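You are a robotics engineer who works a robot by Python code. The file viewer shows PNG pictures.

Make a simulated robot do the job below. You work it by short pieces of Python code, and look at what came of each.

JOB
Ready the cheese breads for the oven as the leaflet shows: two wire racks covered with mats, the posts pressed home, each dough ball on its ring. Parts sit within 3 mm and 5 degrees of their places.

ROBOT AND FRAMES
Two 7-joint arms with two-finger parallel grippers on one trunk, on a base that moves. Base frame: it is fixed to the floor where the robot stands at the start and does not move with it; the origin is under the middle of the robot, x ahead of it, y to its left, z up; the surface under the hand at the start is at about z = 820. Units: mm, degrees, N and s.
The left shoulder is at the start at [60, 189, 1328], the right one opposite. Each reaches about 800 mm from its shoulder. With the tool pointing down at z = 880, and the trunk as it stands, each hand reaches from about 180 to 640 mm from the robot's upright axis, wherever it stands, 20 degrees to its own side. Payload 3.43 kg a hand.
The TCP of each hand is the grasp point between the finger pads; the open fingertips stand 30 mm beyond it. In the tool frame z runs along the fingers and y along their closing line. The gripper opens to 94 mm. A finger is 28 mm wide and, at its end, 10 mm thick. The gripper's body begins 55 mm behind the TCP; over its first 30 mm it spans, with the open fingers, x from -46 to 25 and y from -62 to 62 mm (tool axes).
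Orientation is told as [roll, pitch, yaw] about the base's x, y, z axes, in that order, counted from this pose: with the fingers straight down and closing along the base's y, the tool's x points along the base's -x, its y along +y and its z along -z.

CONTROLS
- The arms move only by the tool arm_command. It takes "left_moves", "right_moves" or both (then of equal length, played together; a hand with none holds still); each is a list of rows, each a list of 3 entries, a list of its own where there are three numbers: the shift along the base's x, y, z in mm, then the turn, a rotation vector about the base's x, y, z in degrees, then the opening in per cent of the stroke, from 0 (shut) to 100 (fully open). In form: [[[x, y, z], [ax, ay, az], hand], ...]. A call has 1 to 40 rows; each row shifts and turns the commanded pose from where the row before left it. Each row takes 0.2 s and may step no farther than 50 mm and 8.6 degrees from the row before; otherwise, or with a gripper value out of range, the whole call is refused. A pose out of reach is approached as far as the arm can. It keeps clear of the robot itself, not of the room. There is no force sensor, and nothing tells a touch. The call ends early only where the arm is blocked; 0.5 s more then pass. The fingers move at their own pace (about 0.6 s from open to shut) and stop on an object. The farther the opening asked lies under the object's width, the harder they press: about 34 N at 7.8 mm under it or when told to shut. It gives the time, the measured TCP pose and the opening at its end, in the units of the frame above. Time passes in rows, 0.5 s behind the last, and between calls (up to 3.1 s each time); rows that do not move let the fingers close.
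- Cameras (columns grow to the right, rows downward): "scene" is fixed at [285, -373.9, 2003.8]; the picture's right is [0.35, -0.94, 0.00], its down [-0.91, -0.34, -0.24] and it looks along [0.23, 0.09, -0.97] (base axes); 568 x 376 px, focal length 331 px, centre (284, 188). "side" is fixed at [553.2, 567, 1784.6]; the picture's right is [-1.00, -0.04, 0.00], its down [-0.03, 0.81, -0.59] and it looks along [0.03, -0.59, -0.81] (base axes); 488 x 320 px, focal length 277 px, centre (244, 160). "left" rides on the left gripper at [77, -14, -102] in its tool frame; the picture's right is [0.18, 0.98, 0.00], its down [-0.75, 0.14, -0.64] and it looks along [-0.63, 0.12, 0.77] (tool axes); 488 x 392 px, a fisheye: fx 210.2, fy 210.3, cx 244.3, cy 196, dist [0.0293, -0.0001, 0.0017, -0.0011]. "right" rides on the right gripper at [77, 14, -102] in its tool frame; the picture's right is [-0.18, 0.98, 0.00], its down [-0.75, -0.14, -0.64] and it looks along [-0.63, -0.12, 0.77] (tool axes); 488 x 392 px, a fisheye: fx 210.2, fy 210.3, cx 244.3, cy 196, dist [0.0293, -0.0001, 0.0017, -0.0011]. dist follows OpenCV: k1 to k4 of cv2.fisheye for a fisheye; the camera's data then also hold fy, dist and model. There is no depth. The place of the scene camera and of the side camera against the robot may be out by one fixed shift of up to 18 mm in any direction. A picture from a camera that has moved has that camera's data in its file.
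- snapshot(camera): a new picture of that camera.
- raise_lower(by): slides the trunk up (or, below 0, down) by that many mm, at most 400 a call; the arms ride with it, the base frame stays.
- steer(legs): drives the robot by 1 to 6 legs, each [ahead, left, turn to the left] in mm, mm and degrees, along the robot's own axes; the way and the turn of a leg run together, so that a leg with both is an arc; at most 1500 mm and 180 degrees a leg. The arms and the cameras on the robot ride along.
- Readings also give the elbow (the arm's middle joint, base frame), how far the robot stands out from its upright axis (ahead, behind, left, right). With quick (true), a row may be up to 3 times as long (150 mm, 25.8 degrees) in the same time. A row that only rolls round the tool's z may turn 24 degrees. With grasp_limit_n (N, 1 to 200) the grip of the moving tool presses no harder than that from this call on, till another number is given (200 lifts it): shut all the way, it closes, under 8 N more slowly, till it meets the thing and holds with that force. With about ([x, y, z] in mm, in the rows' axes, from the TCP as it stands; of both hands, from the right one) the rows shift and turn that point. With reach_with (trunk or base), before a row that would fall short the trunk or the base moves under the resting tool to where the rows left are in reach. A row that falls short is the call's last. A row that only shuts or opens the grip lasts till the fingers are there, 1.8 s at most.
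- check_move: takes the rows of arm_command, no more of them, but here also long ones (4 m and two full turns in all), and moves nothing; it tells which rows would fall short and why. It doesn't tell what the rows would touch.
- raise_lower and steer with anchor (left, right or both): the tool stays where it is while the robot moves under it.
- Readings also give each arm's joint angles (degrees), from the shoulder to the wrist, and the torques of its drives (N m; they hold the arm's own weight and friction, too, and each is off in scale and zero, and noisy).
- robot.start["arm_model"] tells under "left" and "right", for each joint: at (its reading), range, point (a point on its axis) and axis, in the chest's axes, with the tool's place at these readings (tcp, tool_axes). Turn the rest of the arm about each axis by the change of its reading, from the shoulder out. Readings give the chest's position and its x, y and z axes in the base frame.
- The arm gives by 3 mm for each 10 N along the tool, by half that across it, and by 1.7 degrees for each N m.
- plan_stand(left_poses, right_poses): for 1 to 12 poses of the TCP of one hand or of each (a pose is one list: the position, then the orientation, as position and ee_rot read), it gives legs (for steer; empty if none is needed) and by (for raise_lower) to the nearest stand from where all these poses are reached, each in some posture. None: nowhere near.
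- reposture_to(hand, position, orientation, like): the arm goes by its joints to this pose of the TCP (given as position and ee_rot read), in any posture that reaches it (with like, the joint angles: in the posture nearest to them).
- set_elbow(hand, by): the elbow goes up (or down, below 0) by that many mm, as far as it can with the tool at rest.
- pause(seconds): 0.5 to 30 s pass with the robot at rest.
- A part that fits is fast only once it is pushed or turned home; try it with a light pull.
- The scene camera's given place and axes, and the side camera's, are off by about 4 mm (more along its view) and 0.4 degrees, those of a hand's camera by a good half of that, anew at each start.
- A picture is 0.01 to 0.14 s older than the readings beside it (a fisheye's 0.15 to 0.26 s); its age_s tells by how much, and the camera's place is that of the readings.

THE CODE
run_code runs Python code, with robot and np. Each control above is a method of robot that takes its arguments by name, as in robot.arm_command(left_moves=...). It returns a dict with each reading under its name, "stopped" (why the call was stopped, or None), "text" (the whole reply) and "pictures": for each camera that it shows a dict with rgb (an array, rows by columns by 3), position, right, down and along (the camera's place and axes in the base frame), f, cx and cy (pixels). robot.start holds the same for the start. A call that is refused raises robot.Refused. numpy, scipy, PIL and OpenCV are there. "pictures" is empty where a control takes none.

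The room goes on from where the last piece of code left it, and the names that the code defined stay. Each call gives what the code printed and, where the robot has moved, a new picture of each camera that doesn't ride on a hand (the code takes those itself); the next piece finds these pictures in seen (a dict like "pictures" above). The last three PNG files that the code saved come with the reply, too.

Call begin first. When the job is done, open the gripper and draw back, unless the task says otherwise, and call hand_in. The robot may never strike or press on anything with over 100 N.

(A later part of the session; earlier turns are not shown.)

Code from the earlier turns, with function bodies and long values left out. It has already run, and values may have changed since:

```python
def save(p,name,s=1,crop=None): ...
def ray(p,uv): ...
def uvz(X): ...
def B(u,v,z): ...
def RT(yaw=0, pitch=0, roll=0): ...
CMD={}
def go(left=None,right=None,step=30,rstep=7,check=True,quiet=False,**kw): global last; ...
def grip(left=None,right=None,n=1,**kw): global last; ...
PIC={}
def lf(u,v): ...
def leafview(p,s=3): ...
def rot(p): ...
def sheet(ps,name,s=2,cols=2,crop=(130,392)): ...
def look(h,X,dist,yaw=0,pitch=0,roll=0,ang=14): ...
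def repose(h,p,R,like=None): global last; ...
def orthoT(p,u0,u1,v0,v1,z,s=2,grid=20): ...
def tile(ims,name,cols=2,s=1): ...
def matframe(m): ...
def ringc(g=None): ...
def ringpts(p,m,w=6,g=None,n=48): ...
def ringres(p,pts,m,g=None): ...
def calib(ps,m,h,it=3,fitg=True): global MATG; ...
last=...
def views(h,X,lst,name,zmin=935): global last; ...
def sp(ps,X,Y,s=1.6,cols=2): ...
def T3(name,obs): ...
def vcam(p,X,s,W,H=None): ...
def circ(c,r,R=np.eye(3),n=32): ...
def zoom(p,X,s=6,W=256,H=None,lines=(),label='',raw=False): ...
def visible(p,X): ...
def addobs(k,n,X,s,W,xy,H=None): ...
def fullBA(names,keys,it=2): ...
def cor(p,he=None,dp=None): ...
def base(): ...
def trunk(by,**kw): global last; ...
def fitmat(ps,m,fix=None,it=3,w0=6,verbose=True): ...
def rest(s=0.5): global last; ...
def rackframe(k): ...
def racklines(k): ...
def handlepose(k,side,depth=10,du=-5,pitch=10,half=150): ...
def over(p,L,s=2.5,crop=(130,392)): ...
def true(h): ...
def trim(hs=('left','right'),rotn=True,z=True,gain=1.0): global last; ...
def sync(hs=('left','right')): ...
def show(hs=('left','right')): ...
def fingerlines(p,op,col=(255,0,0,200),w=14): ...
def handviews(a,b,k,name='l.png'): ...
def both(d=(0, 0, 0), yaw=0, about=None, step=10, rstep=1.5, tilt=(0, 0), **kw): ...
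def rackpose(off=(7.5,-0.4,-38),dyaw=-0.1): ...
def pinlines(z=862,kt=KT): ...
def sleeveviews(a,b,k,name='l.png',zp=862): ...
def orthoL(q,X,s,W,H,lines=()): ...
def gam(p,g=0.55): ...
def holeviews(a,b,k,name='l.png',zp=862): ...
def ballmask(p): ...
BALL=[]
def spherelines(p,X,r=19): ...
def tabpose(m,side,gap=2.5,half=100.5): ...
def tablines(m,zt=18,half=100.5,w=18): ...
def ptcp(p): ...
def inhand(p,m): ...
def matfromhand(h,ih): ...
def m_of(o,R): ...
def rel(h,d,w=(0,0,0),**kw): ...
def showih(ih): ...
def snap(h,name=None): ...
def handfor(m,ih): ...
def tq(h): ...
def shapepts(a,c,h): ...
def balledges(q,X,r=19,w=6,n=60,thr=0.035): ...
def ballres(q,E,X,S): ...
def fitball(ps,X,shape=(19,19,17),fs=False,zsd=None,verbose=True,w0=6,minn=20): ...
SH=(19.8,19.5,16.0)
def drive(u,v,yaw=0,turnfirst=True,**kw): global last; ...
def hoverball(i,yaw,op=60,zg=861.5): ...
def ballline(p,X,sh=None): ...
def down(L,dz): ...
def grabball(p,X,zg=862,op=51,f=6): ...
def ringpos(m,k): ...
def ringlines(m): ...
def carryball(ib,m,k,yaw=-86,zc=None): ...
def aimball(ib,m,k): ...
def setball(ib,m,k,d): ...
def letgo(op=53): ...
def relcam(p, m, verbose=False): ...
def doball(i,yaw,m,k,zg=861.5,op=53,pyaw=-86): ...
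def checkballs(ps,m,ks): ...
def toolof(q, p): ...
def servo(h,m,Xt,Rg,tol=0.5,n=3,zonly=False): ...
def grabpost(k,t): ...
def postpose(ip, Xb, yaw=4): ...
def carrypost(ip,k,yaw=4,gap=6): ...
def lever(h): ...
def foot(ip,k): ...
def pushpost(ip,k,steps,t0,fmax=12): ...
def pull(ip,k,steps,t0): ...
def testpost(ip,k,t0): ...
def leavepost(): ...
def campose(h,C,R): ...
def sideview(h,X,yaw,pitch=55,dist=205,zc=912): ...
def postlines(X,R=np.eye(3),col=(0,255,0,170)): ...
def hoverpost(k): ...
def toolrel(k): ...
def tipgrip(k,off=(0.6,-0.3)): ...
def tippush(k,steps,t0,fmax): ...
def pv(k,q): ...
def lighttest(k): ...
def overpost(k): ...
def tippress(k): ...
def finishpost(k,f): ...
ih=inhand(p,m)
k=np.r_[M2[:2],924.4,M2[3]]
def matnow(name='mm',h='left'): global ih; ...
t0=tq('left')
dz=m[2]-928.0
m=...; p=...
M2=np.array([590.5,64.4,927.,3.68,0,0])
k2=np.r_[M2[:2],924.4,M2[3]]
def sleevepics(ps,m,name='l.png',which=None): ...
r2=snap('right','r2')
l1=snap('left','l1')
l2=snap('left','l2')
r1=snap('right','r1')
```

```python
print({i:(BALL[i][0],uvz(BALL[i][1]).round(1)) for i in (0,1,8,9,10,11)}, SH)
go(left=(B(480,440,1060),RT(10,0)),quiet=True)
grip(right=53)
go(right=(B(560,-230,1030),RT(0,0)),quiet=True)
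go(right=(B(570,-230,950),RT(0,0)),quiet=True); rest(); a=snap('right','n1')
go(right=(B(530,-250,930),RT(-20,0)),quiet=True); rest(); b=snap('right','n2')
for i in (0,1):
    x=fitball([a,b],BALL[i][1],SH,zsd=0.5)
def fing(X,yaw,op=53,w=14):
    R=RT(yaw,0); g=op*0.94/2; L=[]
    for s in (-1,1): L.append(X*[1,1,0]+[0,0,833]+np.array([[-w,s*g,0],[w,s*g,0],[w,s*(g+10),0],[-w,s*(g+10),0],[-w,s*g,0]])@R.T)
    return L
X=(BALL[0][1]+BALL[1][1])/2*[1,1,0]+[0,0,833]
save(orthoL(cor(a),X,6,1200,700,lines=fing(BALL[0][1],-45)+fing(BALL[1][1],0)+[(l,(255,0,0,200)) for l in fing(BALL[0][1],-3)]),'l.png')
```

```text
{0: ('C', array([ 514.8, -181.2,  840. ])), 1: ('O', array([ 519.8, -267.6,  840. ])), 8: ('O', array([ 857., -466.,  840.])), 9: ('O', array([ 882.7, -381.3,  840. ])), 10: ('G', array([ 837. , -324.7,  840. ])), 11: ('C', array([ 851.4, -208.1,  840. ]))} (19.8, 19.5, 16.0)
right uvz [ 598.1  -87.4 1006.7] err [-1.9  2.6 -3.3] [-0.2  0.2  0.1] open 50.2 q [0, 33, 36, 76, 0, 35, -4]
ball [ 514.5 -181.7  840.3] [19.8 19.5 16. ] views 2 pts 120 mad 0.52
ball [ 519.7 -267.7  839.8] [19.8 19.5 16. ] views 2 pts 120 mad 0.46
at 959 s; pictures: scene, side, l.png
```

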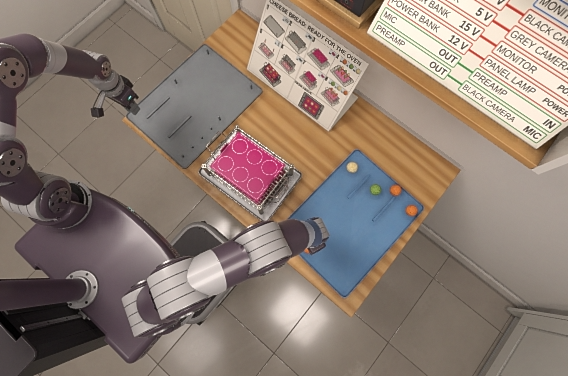

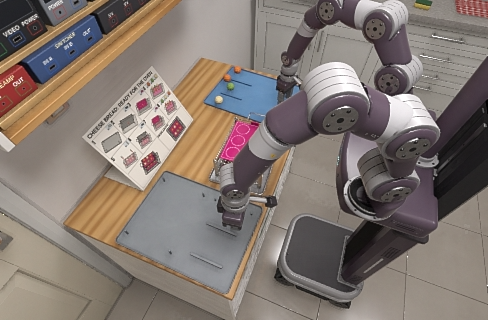

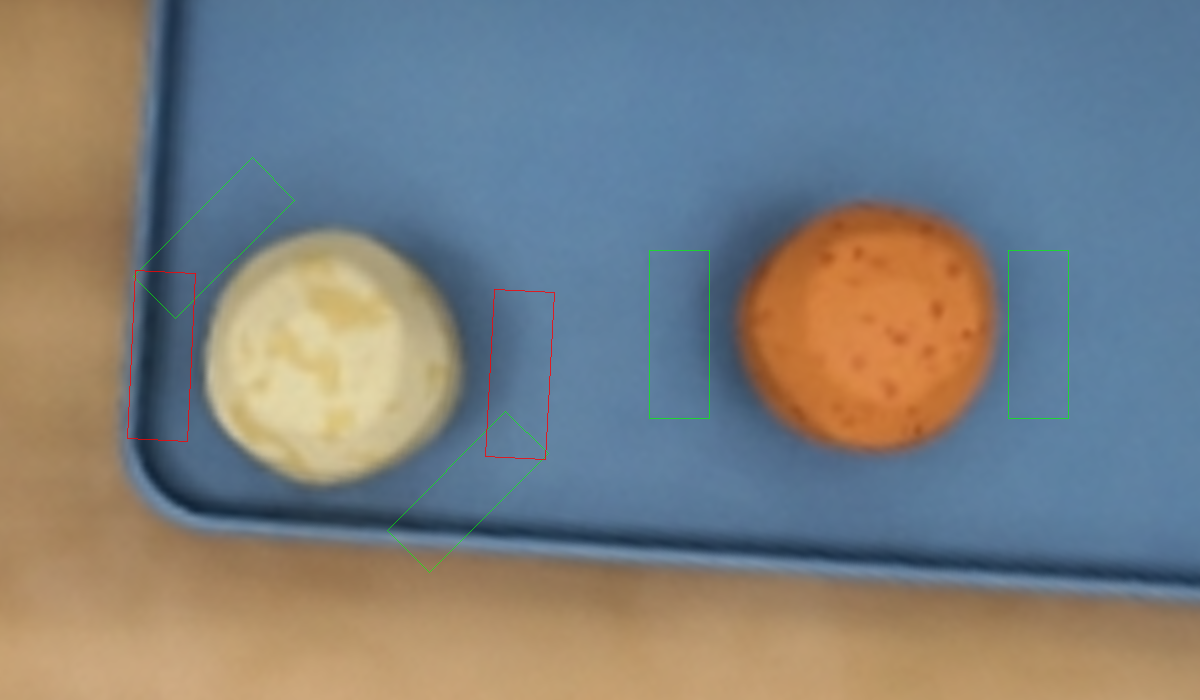

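```python
M2=np.array([590.3,65.0,927.,3.68,0.1,0])
def pick(i,yaw,zg=861.5,op=53,f=6):
    if CMD['right'][0][2]<1025 and uvz(CMD['right'][0])[1]>-160:
        go(right=(CMD['right'][0]*[1,1,0]+[0,0,1030],None),quiet=True)
    if CMD['right'][0][2]>1000:
        go(right=(BALL[i][1]*[1,1,0]+[0,0,1010],RT(yaw,0)),quiet=True,rstep=8)
    p,X=hoverball(i,yaw,op=op,zg=zg)
    assert np.linalg.norm(X-BALL[i][1])<6
    X=(X+BALL[i][1]*1.0)/2+ (ptcp(p)-true('right')[0])*[.25,.25,0]
    ib=grabball(p,X,zg,op,f)
    assert 35<last['right_opening']<42 and abs(ib[0])<6
    return ib
def place(ib,k,pyaw=-86):
    p,mm,d=carryball(ib,M2,k,pyaw); assert np.hypot(*d[:2])<8
    d=setball(ib,M2,k,d); letgo()
    rest(); p=snap('right','after'); qs,out=checkballs([p],M2,[k]); save(over(p,[],3),'l.png'); show(['right'])
ib=pick(1,-3)
```

```text
right uvz [ 518.3 -267.8  902.5] err [-1.6 -0.2 -1. ] [-0.  -0.1 -0.2] open 50.2 q [27, 43, 43, 74, 0, 20, -24]
ball [ 518.3 -268.2  840. ] [19.8 19.5 16. ] views 1 pts 60 mad 0.31
right uvz [ 519.2 -267.4  859.3] err [-0.4 -0.4 -3.2] [-0.  -0.1 -0.2] open 50.2 q [27, 51, 43, 69, 0, 17, -24]
ball [ 519.2 -267.3  840.9] [19.8 19.5 16. ] views 1 pts 60 mad 0.21
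before [-0.4  0.8 20.2]
right uvz [ 518.7 -268.7  862.1] err [-0.9 -1.6 -0.4] [ 0.   0.2 -0.2] open 39.3 q [27, 51, 42, 69, 0, 18, -24]
right uvz [ 519.4 -268.4  860.6] err [-0.3 -1.4 -1.9] [ 0.   0.2 -0.2] open 39.3 q [27, 51, 42, 69, 0, 18, -24]
right uvz [ 517.7 -269.3  880.9] err [-2.  -2.3 -1.6] [ 0.   0.2 -0.2] open 39.3 q [28, 47, 43, 72, 0, 18, -24]
ball [ 517.8 -270.   858.8] [19.8 19.5 16. ] views 1 pts 42 mad 0.34
in hand [ 0.1 -0.9 20.3]
at 967 s; pictures: scene, side, g.png
```

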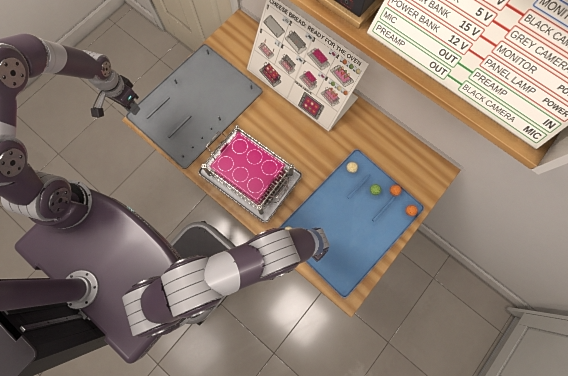

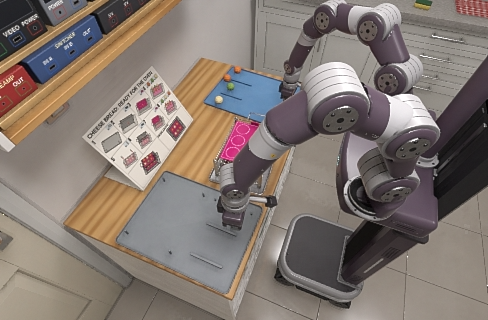

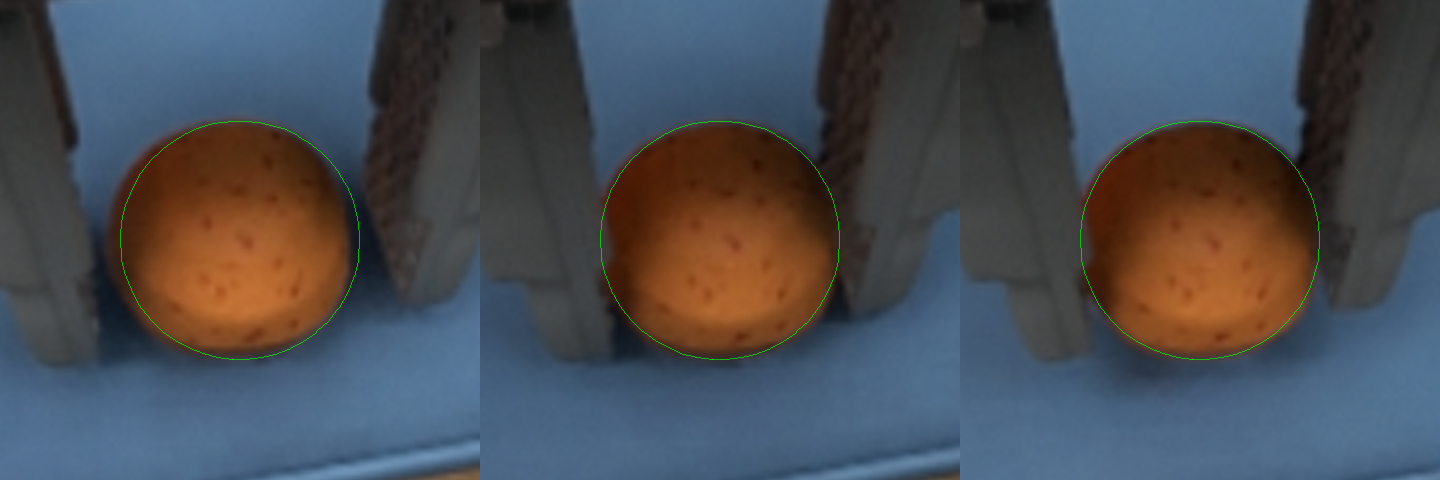

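```python
place(ib,0)
```

```text
ring - ball [ 0.6  5.  -8.4] mat [591.   65.1 927.3   3.7  -0.2  -0. ]
ring - ball [-0.8 -0.7 -3.6] mat [590.4  65.8 927.1   3.7  -0.2   0.1]
ring - ball [-0.1 -0.2 -3.3] mat [591.1  66.2 927.3   3.6  -0.2  -0.1]
ring - ball [ 1.5 -2.3 -0.2] mat [590.6  65.7 925.8   3.7  -0.2   0.1]
dtq [ 0.2  0.2 -0.1 -0.   0.1 -0.1  0. ]
right uvz [624.5 134.8 963.1] err [-1.2 -0.6 -2.8] [ 0.1  0.2 -0.2] open 50.2 q [-26, 55, 25, 56, 0, 44, 112]
ring 0 ball off [-1.2  2.5  0. ]
right uvz [ 626.   133.7 1009.3] err [ 0.3 -1.7 -1.6] [ 0.1  0.2 -0.2] open 50.2 q [-26, 50, 24, 58, 0, 48, 112]
at 981 s; pictures: scene, side, l.png
```

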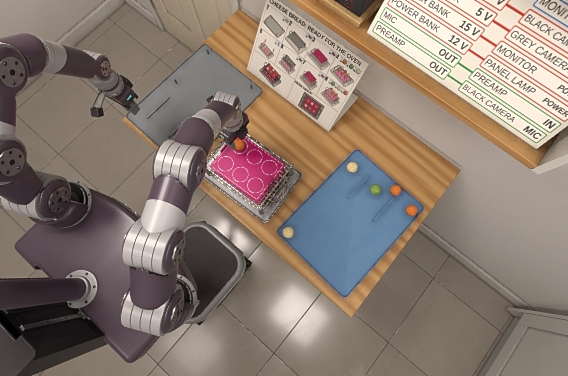

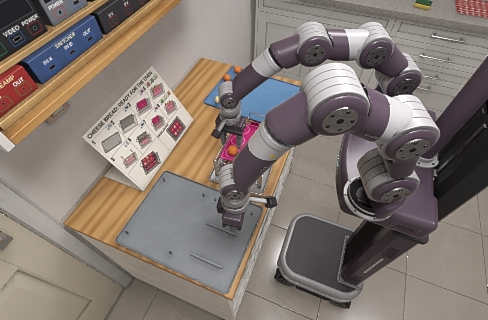

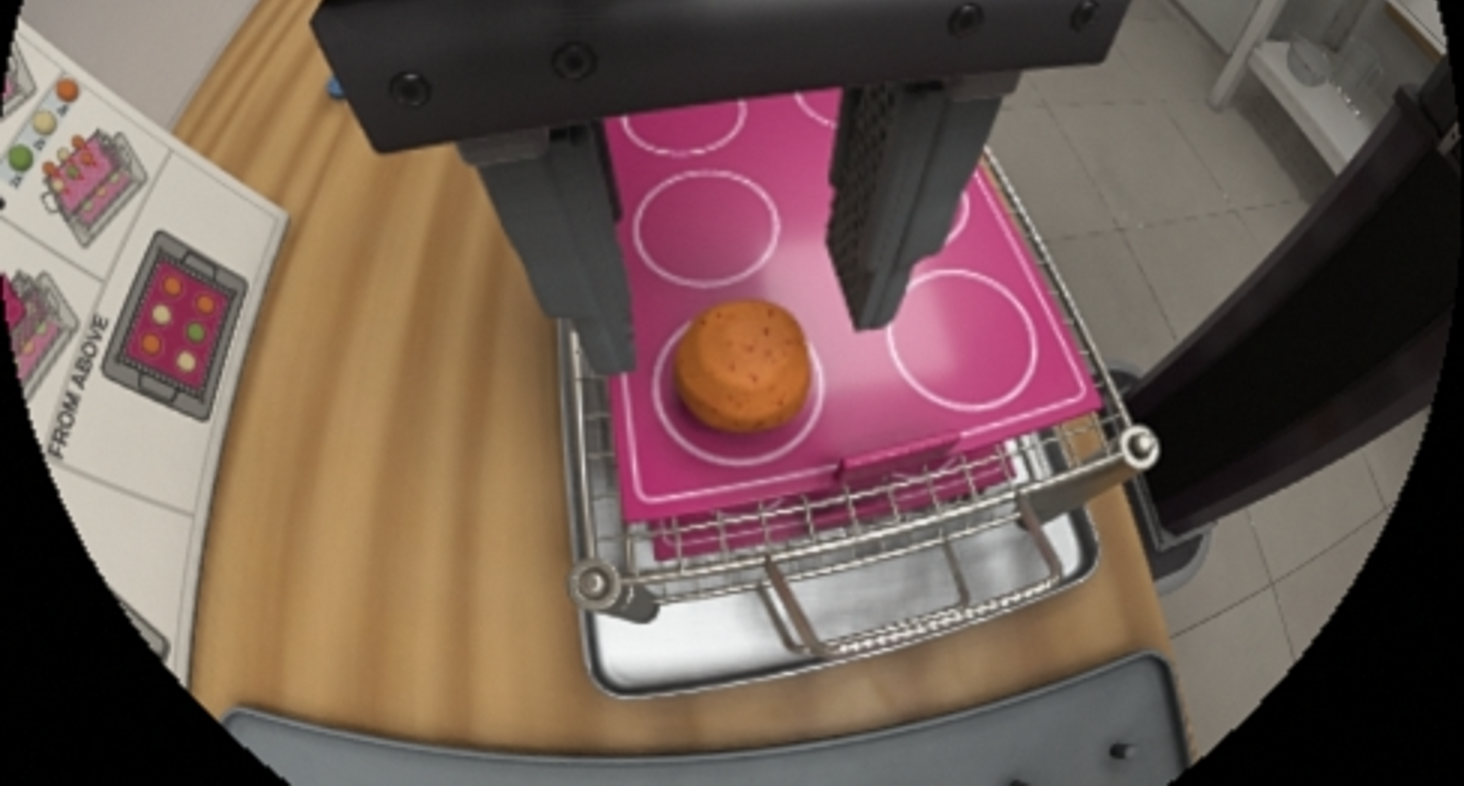

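```python
def aim2(ib,k,zb):
    rest(); p=snap('right','pl'); q=relcam(p,M2); t,Rt=toolof(q,p); d=ringpos(M2,k)+[0,0,zb]-(t+Rt@ib)
    print('  ring - ball',uvz(d).round(1)); return d
def settle(ib,k,zb,n=7,tol=0.7):
    for i in range(n):
        d=aim2(ib,k,zb)
        if np.hypot(*d[:2])<tol and -0.9<d[2]<0.9: return d
        assert np.linalg.norm(d)<16
        dd=d*[.75,.75,.8]
        if np.hypot(*d[:2])>1.5 and d[2]>-1.5: dd[2]+=0.7
        rel('right',dd,step=3,quiet=True)
    return aim2(ib,k,zb)
def fixball(k,yaw=-86,tol=0.7):
    R=RT(yaw,0); rest(); p=snap('right','fx'); qs,out=checkballs([p],M2,[k]); X=out[k]
    t,Rt=toolof(qs[0],p); T=X+[0,0,20.5]
    rel('right',T-t+[0,0,18],step=10,quiet=True); rest()
    p=snap('right'); t,Rt=toolof(relcam(p,M2),p); rel('right',T-t+[0,0,1],step=6,quiet=True)
    for i in range(3):
        rest(); p=snap('right'); t,Rt=toolof(relcam(p,M2),p); d=T-t; print(' to ball',uvz(d).round(1))
        if np.linalg.norm(d)<1.6: break
        rel('right',d*0.7,quiet=True)
    grip(right=0,grasp_limit_n=6); rest()
    p=snap('right','g2'); qs,out=checkballs([p],M2,[k]); t,Rt=toolof(qs[0],p); ib=Rt.T@(out[k]-t); print('in hand',ib.round(1))
    rel('right',[0,0,3],quiet=True)
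    d=settle(ib,k,17.4+0.7,tol=tol); letgo(); rest()
    p=snap('right','after'); qs,out=checkballs([p],M2,[k]); save(over(p,[],3),'l.png')
fixball(0)
```

```text
ring 0 ball off [-1.2  2.5  0. ]
 to ball [ 1.1  0.9 -1.2]
 to ball [-0.1 -0.2 -0.3]
right uvz [623.1 135.1 965.1] err [-1.1 -2.3 -2.5] [-0.1  0.3 -0.2] open 39.1 q [-26, 55, 25, 56, 0, 44, 112]
ring 0 ball off [-2.1  3.  -0. ]
in hand [-0.  -0.9 20.9]
  ring - ball [ 2.4 -2.2 -1.7]
  ring - ball [-0.  -0.4 -0.1]
right uvz [623.7 132.4 966.8] err [-2.2 -3.4 -2.4] [-0.   0.1 -0.2] open 49.9 q [-26, 55, 25, 56, 0, 44, 112]
ring 0 ball off [ 0.5  0.5 -0. ]
at 993 s; pictures: scene, side, l.png
```

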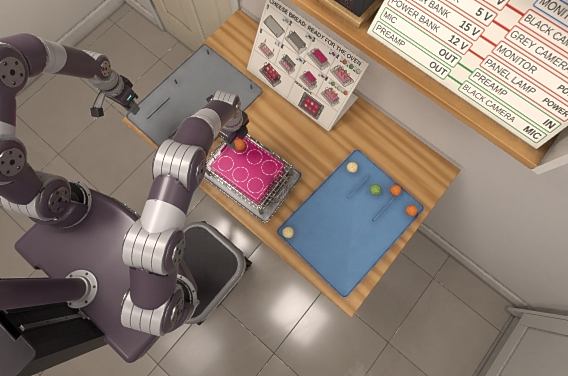

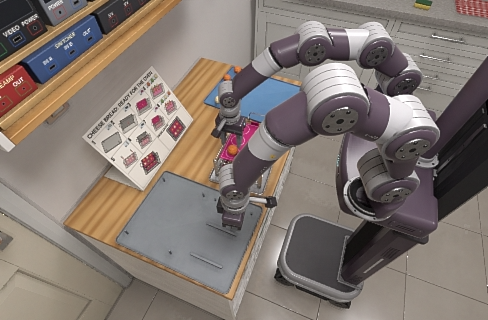

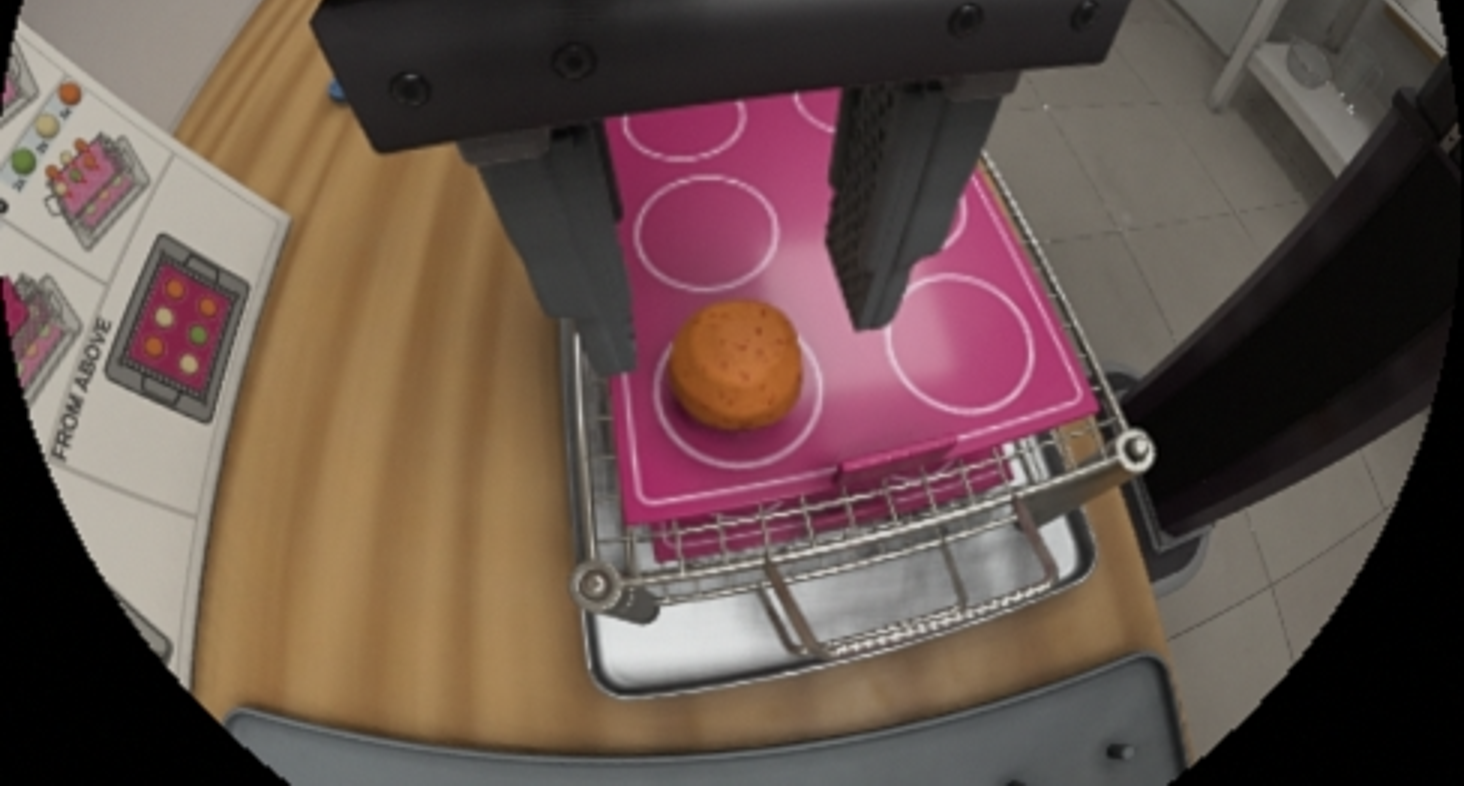

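```python
ib=pick(0,-3,zg=865.5,op=53,f=7)
```

```text
right uvz [ 514.  -181.4  908.4] err [-0.7 -0.2  0.9] [-0.  -0.2 -0.2] open 49.9 q [15, 36, 46, 83, 0, 14, -12]
ball [ 514.7 -180.2  840. ] [19.8 19.5 16. ] views 1 pts 60 mad 0.49
right uvz [ 512.9 -180.6  866.3] err [-2.1  0.2  1.9] [ 0.1  0.2 -0.2] open 49.9 q [15, 44, 47, 78, 0, 12, -12]
ball [ 515.4 -182.1  839.7] [19.8 19.5 16. ] views 1 pts 60 mad 0.24
before [-1.6 -0.3 26. ]
right uvz [ 513.9 -180.8  866. ] err [-1.1  0.1  1.6] [ 0.   0.1 -0.2] open 38.2 q [15, 44, 47, 78, 0, 12, -12]
right uvz [ 513.9 -180.7  866. ] err [-1.1  0.2  1.6] [-0.1  0.1 -0.2] open 38.2 q [15, 44, 47, 78, 0, 12, -12]
right uvz [ 513.7 -181.8  886.6] err [-1.3 -1.   2.2] [ 0.   0.2 -0.2] open 38.2 q [15, 40, 46, 80, 0, 13, -12]
ball [ 514.6 -181.8  859.2] [19.8 19.5 16. ] views 1 pts 41 mad 0.22
in hand [-1.3 -0.4 26.1]
at 1006 s; pictures: scene, side, g.png
```

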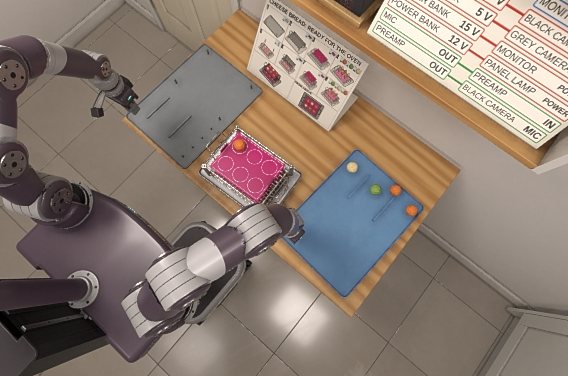

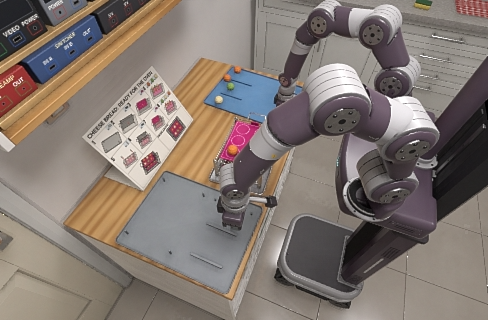

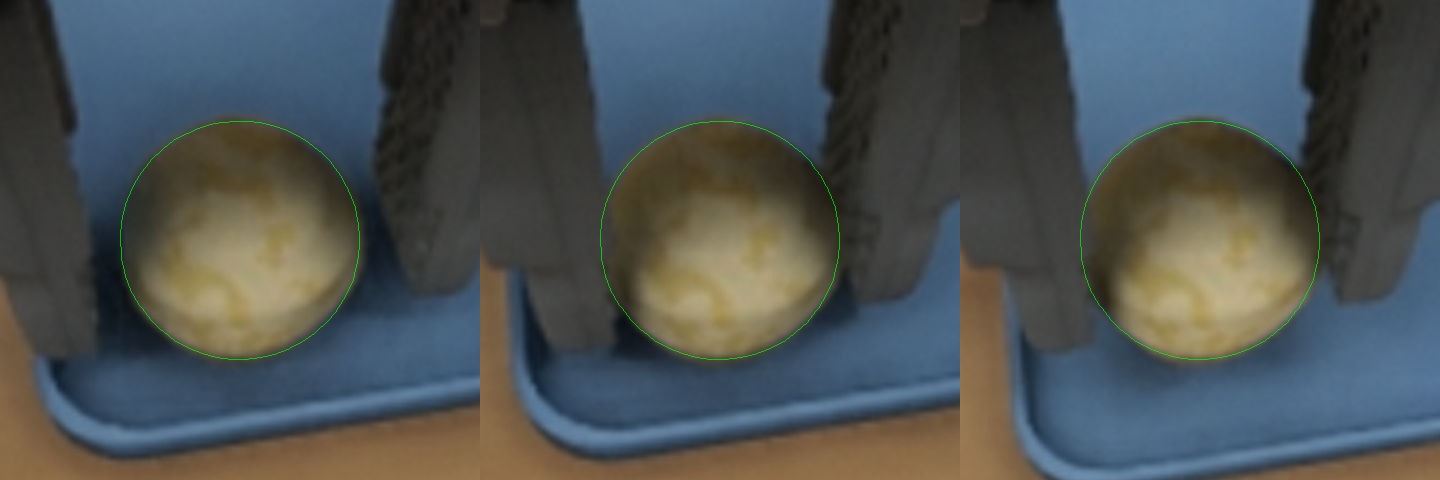

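```python
def regrip(i,ib,dest,zg=861):
    t,Rt=true('right'); c=t+Rt@ib; d=(dest-c)*[1,1,0]
    rel('right',d,step=12,quiet=True); rest()
    p=snap('right'); zc=(ptcp(p)[2]+true('right')[0][2])/2
    rel('right',[0,0,840+ib[2]+0.3-zc],step=4,quiet=True); rest(); show(['right'])
    grip(right=53); rest()
    p=snap('right'); x=fitball([p],np.r_[(ptcp(p)+p['Rt']@ib)[:2],840],SH,zsd=0.05); BALL[i]=(BALL[i][0],x[:3])
    X=x[:3]; d=X-ptcp(p); zc=(ptcp(p)[2]+true('right')[0][2])/2; d[2]=zg-zc
    rel('right',d,step=3,quiet=True); rest(); show(['right'])
    p=snap('right','g1'); z1=(ptcp(p)[2]+true('right')[0][2])/2
    grip(right=0,grasp_limit_n=6); rest()
    p=snap('right','g2'); z2=(ptcp(p)[2]+true('right')[0][2])/2; zin=(z1+z2)/2-840
    rel('right',[0,0,20],step=5,quiet=True); rest(); show(['right'])
    p=snap('right','g3'); x=fitball([p],ptcp(p)+p['Rt']@[0,0,zin],SH,zsd=0.05,minn=10)
    ib=p['Rt'].T@(x[:3]-ptcp(p)); print('in hand',ib.round(1))
    tile([zoom(PIC[n],ptcp(PIC[n])+PIC[n]['Rt']@ib,6,480,lines=[ballline(PIC[n],ptcp(PIC[n])+PIC[n]['Rt']@ib)]) for n in ('g1','g2','g3')],'g.png',3)
    return ib
ib=regrip(0,ib,B(548,-210,840))
```

```text
right uvz [ 548.2 -208.9  866.3] err [ 0.1 -0.3  1.9] [ 0.   0.2 -0.2] open 38.2 q [18, 50, 41, 70, 0, 19, -15]
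right uvz [ 548.2 -209.2  865.1] err [ 0.1 -0.6  0.7] [ 0.   0.4 -0.2] open 50.3 q [18, 50, 41, 70, 0, 19, -14]
ball [ 548.  -210.8  840. ] [19.8 19.5 16. ] views 1 pts 60 mad 0.24
right uvz [ 547.  -209.8  860.9] err [-1.8 -0.4  0.9] [-0.1  0.5  0. ] open 50.3 q [18, 51, 41, 70, 0, 19, -15]
right uvz [ 548.  -208.9  862.8] err [-0.7  0.5  2.8] [-0.5  0.2 -0.2] open 38.3 q [18, 51, 41, 70, -1, 18, -13]
right uvz [ 548.1 -209.   881.8] err [-0.7  0.4  1.8] [-0.5  0.2 -0.2] open 38.3 q [18, 47, 42, 72, -1, 19, -13]
ball [ 547.9 -209.6  859.8] [19.8 19.5 16. ] views 1 pts 40 mad 0.16
in hand [-0.9 -0.4 21.9]
at 1015 s; pictures: scene, side, g.png
```

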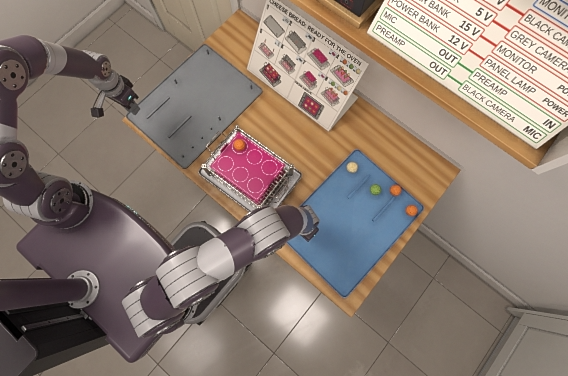

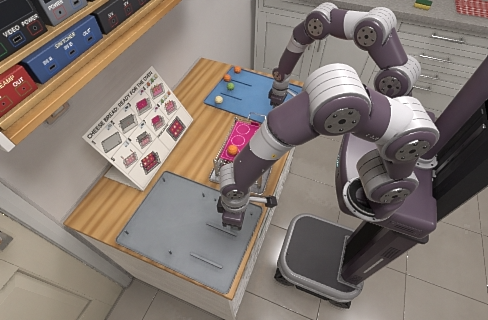

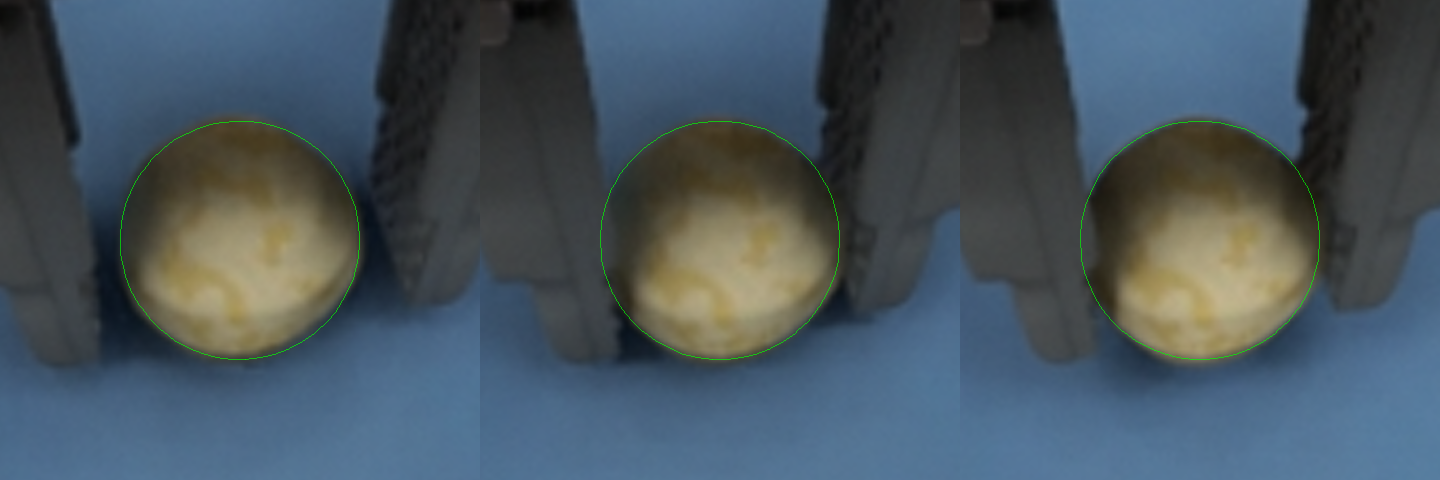

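```python
def place(ib,k,pyaw=-86,zb=16.8):
    p,mm,d=carryball(ib,M2,k,pyaw); assert np.hypot(*d[:2])<9 and last['right_opening']>35
    x=fitball([p],ptcp(p)+p['Rt']@ib,SH,zsd=0.05,minn=10,verbose=False)
    if x is not None:
        ib2=p['Rt'].T@(x[:3]-ptcp(p)); print('in hand now',ib2.round(1))
        assert np.linalg.norm(ib2-ib)<3
        ib=(ib+ib2)/2
    rel('right',d+[0,0,4],step=5,quiet=True)
    d=settle(ib,k,zb); letgo()
    rest(); p=snap('right','after'); qs,out=checkballs([p],M2,[k]); save(over(p,[],3),'l.png'); show(['right'])
place(ib,3)
```

```text
ring - ball [  1.1   1.8 -11.1] mat [590.8  66.  927.5   3.6  -0.1  -0. ]
in hand now [-1.2 -0.4 21.9]
  ring - ball [ 0.  -0.3 -4.2]
  ring - ball [ 0.4 -0.3 -1.5]
  ring - ball [-0.5  0.1 -0.5]
right uvz [547.7 128.2 966.4] err [-1.3 -0.4  1. ] [-0.1 -0.  -0.3] open 50.2 q [-30, 40, 35, 74, 0, 32, 116]
ring 3 ball off [0.3 0.5 0. ]
right uvz [ 548.5  128.4 1008.7] err [-0.5 -0.2 -1.7] [-0.1 -0.  -0.3] open 50.2 q [-29, 34, 33, 77, 0, 36, 116]
at 1029 s; pictures: scene, side, l.png
```

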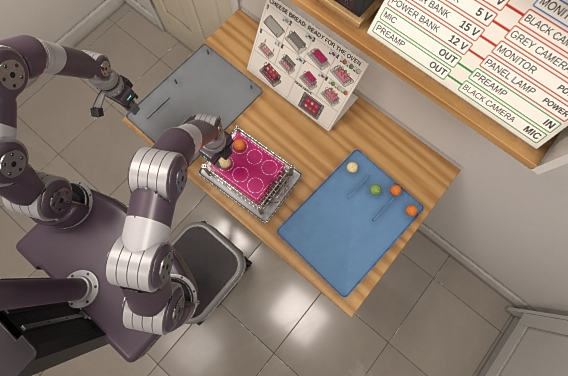

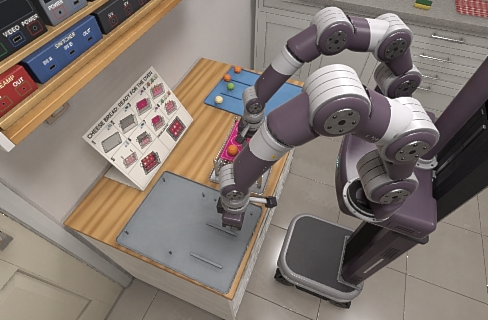

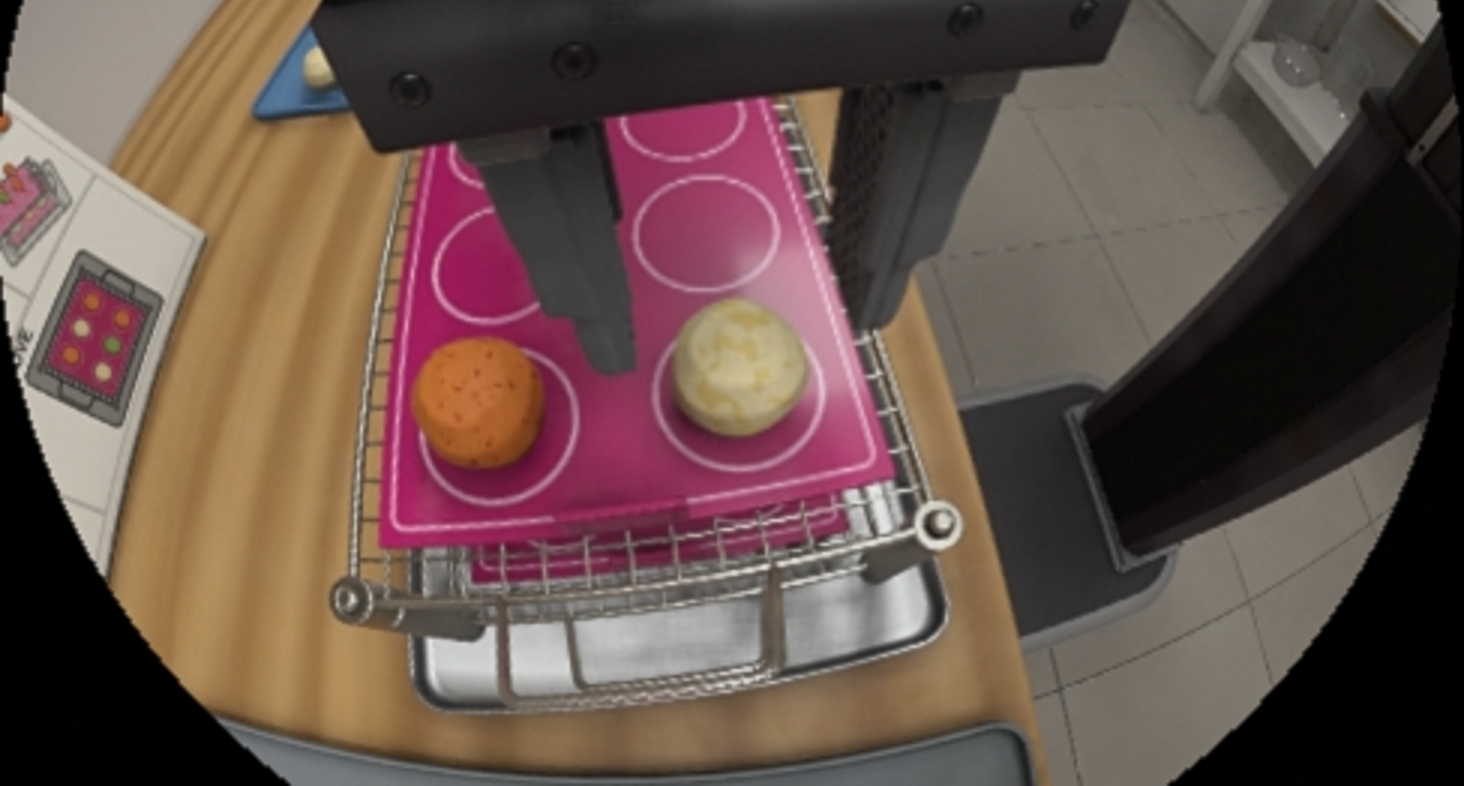

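```python
go(right=(CMD['right'][0]*[1,1,0]+[0,0,1040],None),quiet=True)
go(right=(B(540,-200,1040),RT(-10,0)),left=(B(480,330,1060),RT(10,0)),rstep=8)
s1=robot.snapshot(camera='scene')['pictures']['scene']; s2=robot.snapshot(camera='side')['pictures']['side']
def floormap(q,z,s=0.45,W=1000,H=760,c=(200,-200)):
    X=B(c[0],c[1],z); L=[]
    for u in range(-600,1001,200): L.append((np.array([B(u,-1300,z),B(u,900,z)]),(0,255,0,70) if u else (255,0,0,120)))
    for v in range(-1200,901,200): L.append((np.array([B(-700,v,z),B(1100,v,z)]),(0,255,0,70) if v else (255,0,0,120)))
    return orthoL(q,X,s,W,H,L)
tile([floormap(s1,0),floormap(s2,0)],'l.png',2)
print(last['stands out'],base())
for yaw,u,v in ((90,175,-380),(80,160,-380),(70,150,-380)):
    a=np.radians(yaw); S=np.array([u+58*np.cos(a)+189*np.sin(a),v+58*np.sin(a)-189*np.cos(a)])
    print(yaw,S.round(),[int(np.linalg.norm(uvz(BALL[i][1])[:2]-S)) for i in (8,9,10,11)],[int(np.linalg.norm(uvz(ringpos(M2,k))[:2]-S)) for k in (1,2,4,5)])
print([ (j['range']) for j in robot.start['arm_model']['right']['joints']] if 'joints' in robot.start['arm_model']['right'] else robot.start['arm_model']['right'])
```

```text
left uvz [ 479.2  330.6 1061.1] err [-0.8  0.6  1.1] [ 0.2 -0.1  0. ] open 14.3 q [7, 8, 38, 108, -1, 26, 3]
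right uvz [ 539.  -199.4 1040.8] err [-1.   0.6  0.8] [ 0.1  0.3 -0.2] open 50.2 q [17, 22, 36, 89, 0, 33, -7]
[483.0, 262.0, 279.0, 353.0] (np.float64(106.02909910994126), np.float64(100.52636540696304), np.float64(0.29999999999999716))
90 [ 364. -322.] [513, 522, 473, 500] [471, 422, 427, 373]
80 [ 356. -356.] [512, 527, 481, 516] [503, 453, 461, 406]
70 [ 347. -390.] [515, 535, 493, 535] [537, 486, 496, 440]
{'at': [40.97, 24.81, 34.03, 112.5, 0.05, 8.64, -41.01], 'range': [[-129.0, 129.0], [-18.0, 155.0], [-26.0, 95.0], [2.0, 147.0], [-164.0, 164.0], [-115.0, 55.0], [-172.0, 172.0]], 'point': [[58.4, -188.3, -99.4], [58.2, -188.3, 0.6], [108.3, -231.9, 144.7], [224.4, -332.7, 197.4], [260.2, -363.8, 117.1], [281.4, -382.0, -64.7], [281.5, -382.0, -134.7]], 'axis': [[0.0013, -0.0004, -1.0], [0.6556, 0.7551, 0.0006], [0.6556, 0.7551, 0.0006], [0.6556, 0.7551, 0.0006], [0.115, -0.0991, -0.9884], [0.6562, 0.7546, 0.0007], [0.0016, -0.0005, -1.0]], 'slides': [False, False, False, False, False, False, False], 'tcp': [281.7, -382.1, -269.7], 'tool_axes': [[-1.0, 0.0, -0.0016], [0.0, 1.0, -0.0005], [0.0016, -0.0005, -1.0]]}
at 1033 s; pictures: scene, side, l.png
```

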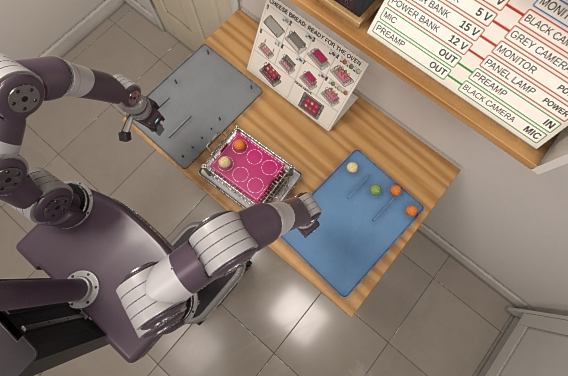

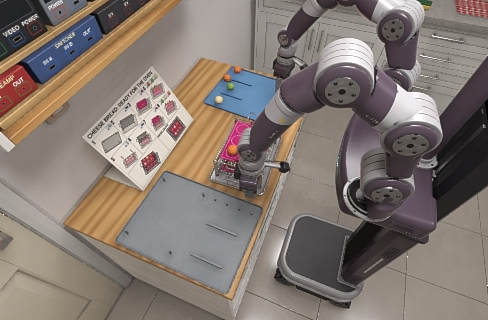

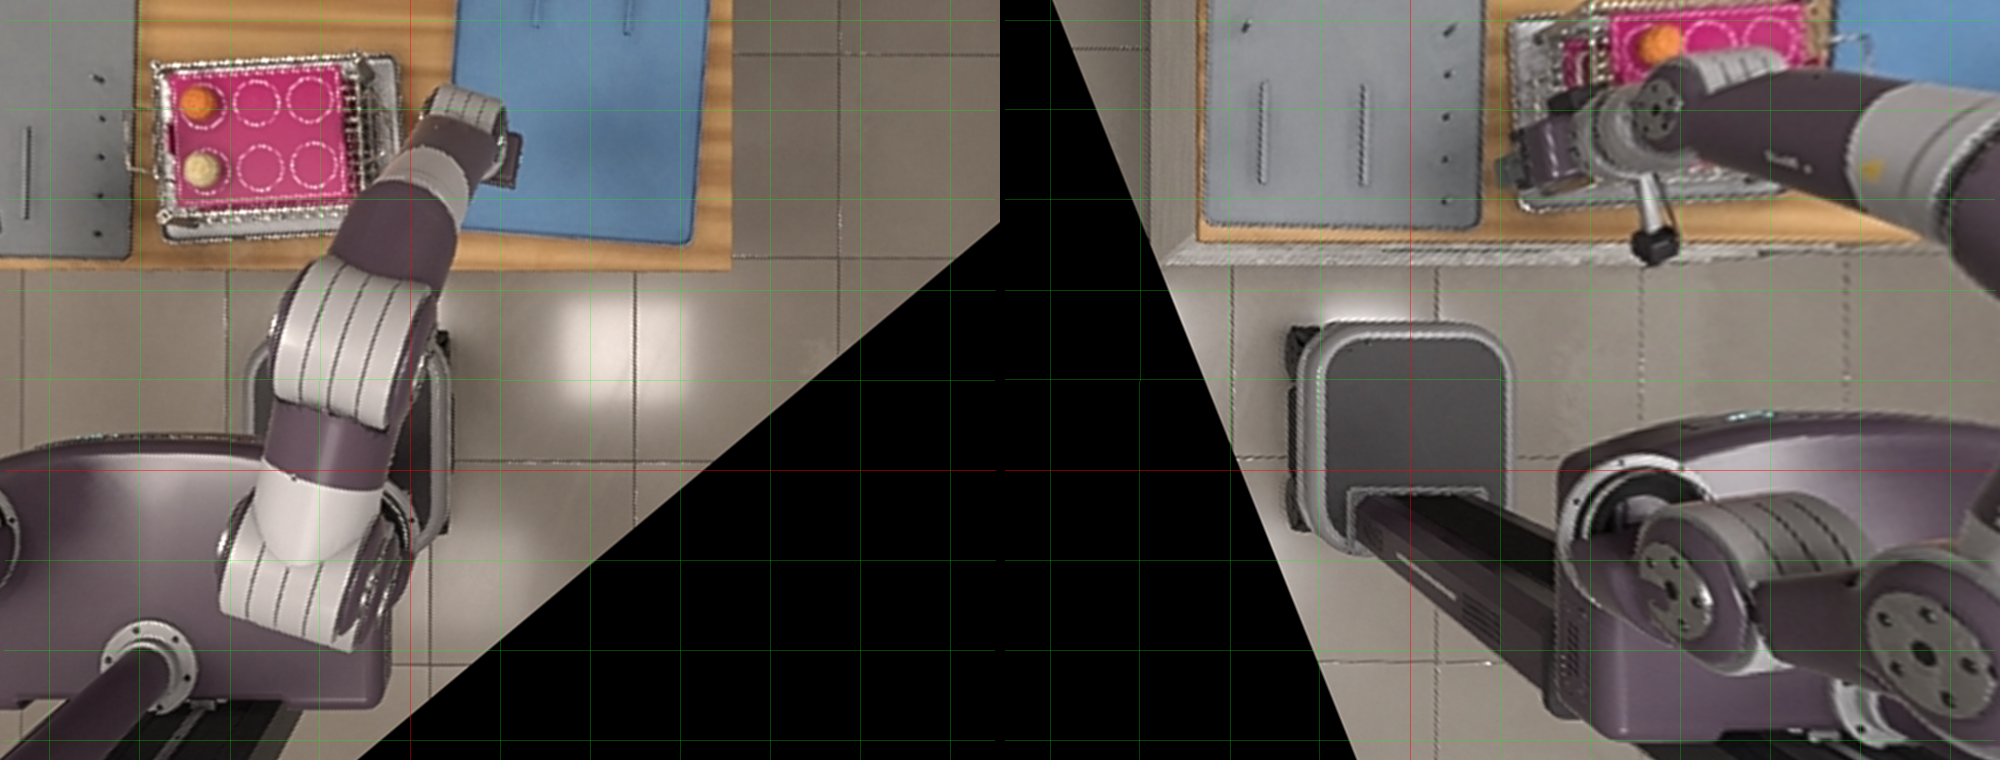

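```python
def uz(q,px):
    d=uvz(ray(q,np.array(px)/2.5)); c=uvz(q['position']); return c,d
for a_,b_ in (((1335,421),(30,372)),((900,118),(300,140))):
    c1,d1=uz(s1,a_); c2,d2=uz(s2,b_)
    t=np.linalg.solve(np.array([[d1[0],-d2[0]],[d1[2],-d2[2]]]),[c2[0]-c1[0],c2[2]-c1[2]]); print('shelf edge',(c1+t[0]*d1).round(),(c2+t[1]*d2).round())
for nm,a_,b_ in (('leaflet bottom right',(824,325),(483,298)),('leaflet top right',(921,156),(380,165)),('table far right',(1150,425),(504,145))):
    c1,d1=uz(s1,a_); c2,d2=uz(s2,b_); t=np.linalg.lstsq(np.stack([d1,-d2],1),c2-c1,rcond=None)[0]; print(nm,(c1+t[0]*d1).round(),(c2+t[1]*d2).round())
```

```text
shelf edge [ 866. -513. 1371.] [ 866.  578. 1371.]
shelf edge [ 876.  -76. 1361.] [ 876.  238. 1361.]
leaflet bottom right [902. -57. 839.] [904. -57. 839.]
leaflet top right [1048.  -54. 1094.] [1050.  -54. 1095.]
table far right [1092. -525.  827.] [1099. -524.  831.]
at 1033 s; pictures: none, as the robot has not moved
```

```python
drive(70,-380,0.3)
drive(base()[0],base()[1],90)
s1=robot.snapshot(camera='scene')['pictures']['scene']; s2=robot.snapshot(camera='side')['pictures']['side']
tile([floormap(s1,0),floormap(s2,0)],'l.png',2)
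```

```text
base [  70.6 -373.3   -0.2] stands [483.0, 258.0, 280.0, 353.0] chest z 1253.0
left uvz [ 441.1 -148.9 1060.8] err [0. 0. 0.] [0. 0. 0.] open 14.3 q [7, 8, 38, 108, 0, 26, 3]
right uvz [ 498.  -680.2 1040.2] err [0. 0. 0.] [0. 0. 0.] open 50.2 q [17, 22, 36, 89, 0, 33, -7]
base [  70.  -378.9   89.2] stands [483.0, 264.0, 280.0, 353.0] chest z 1252.2
left uvz [-154.3   -4.1 1061. ] err [0. 0. 0.] [0. 0. 0.] open 14.3 q [7, 8, 38, 108, 0, 26, 3]
right uvz [ 374.4   50.8 1039.8] err [0. 0. 0.] [0. 0. 0.] open 50.2 q [17, 22, 36, 89, 0, 33, -7]
at 1041 s; pictures: scene, side, l.png
```

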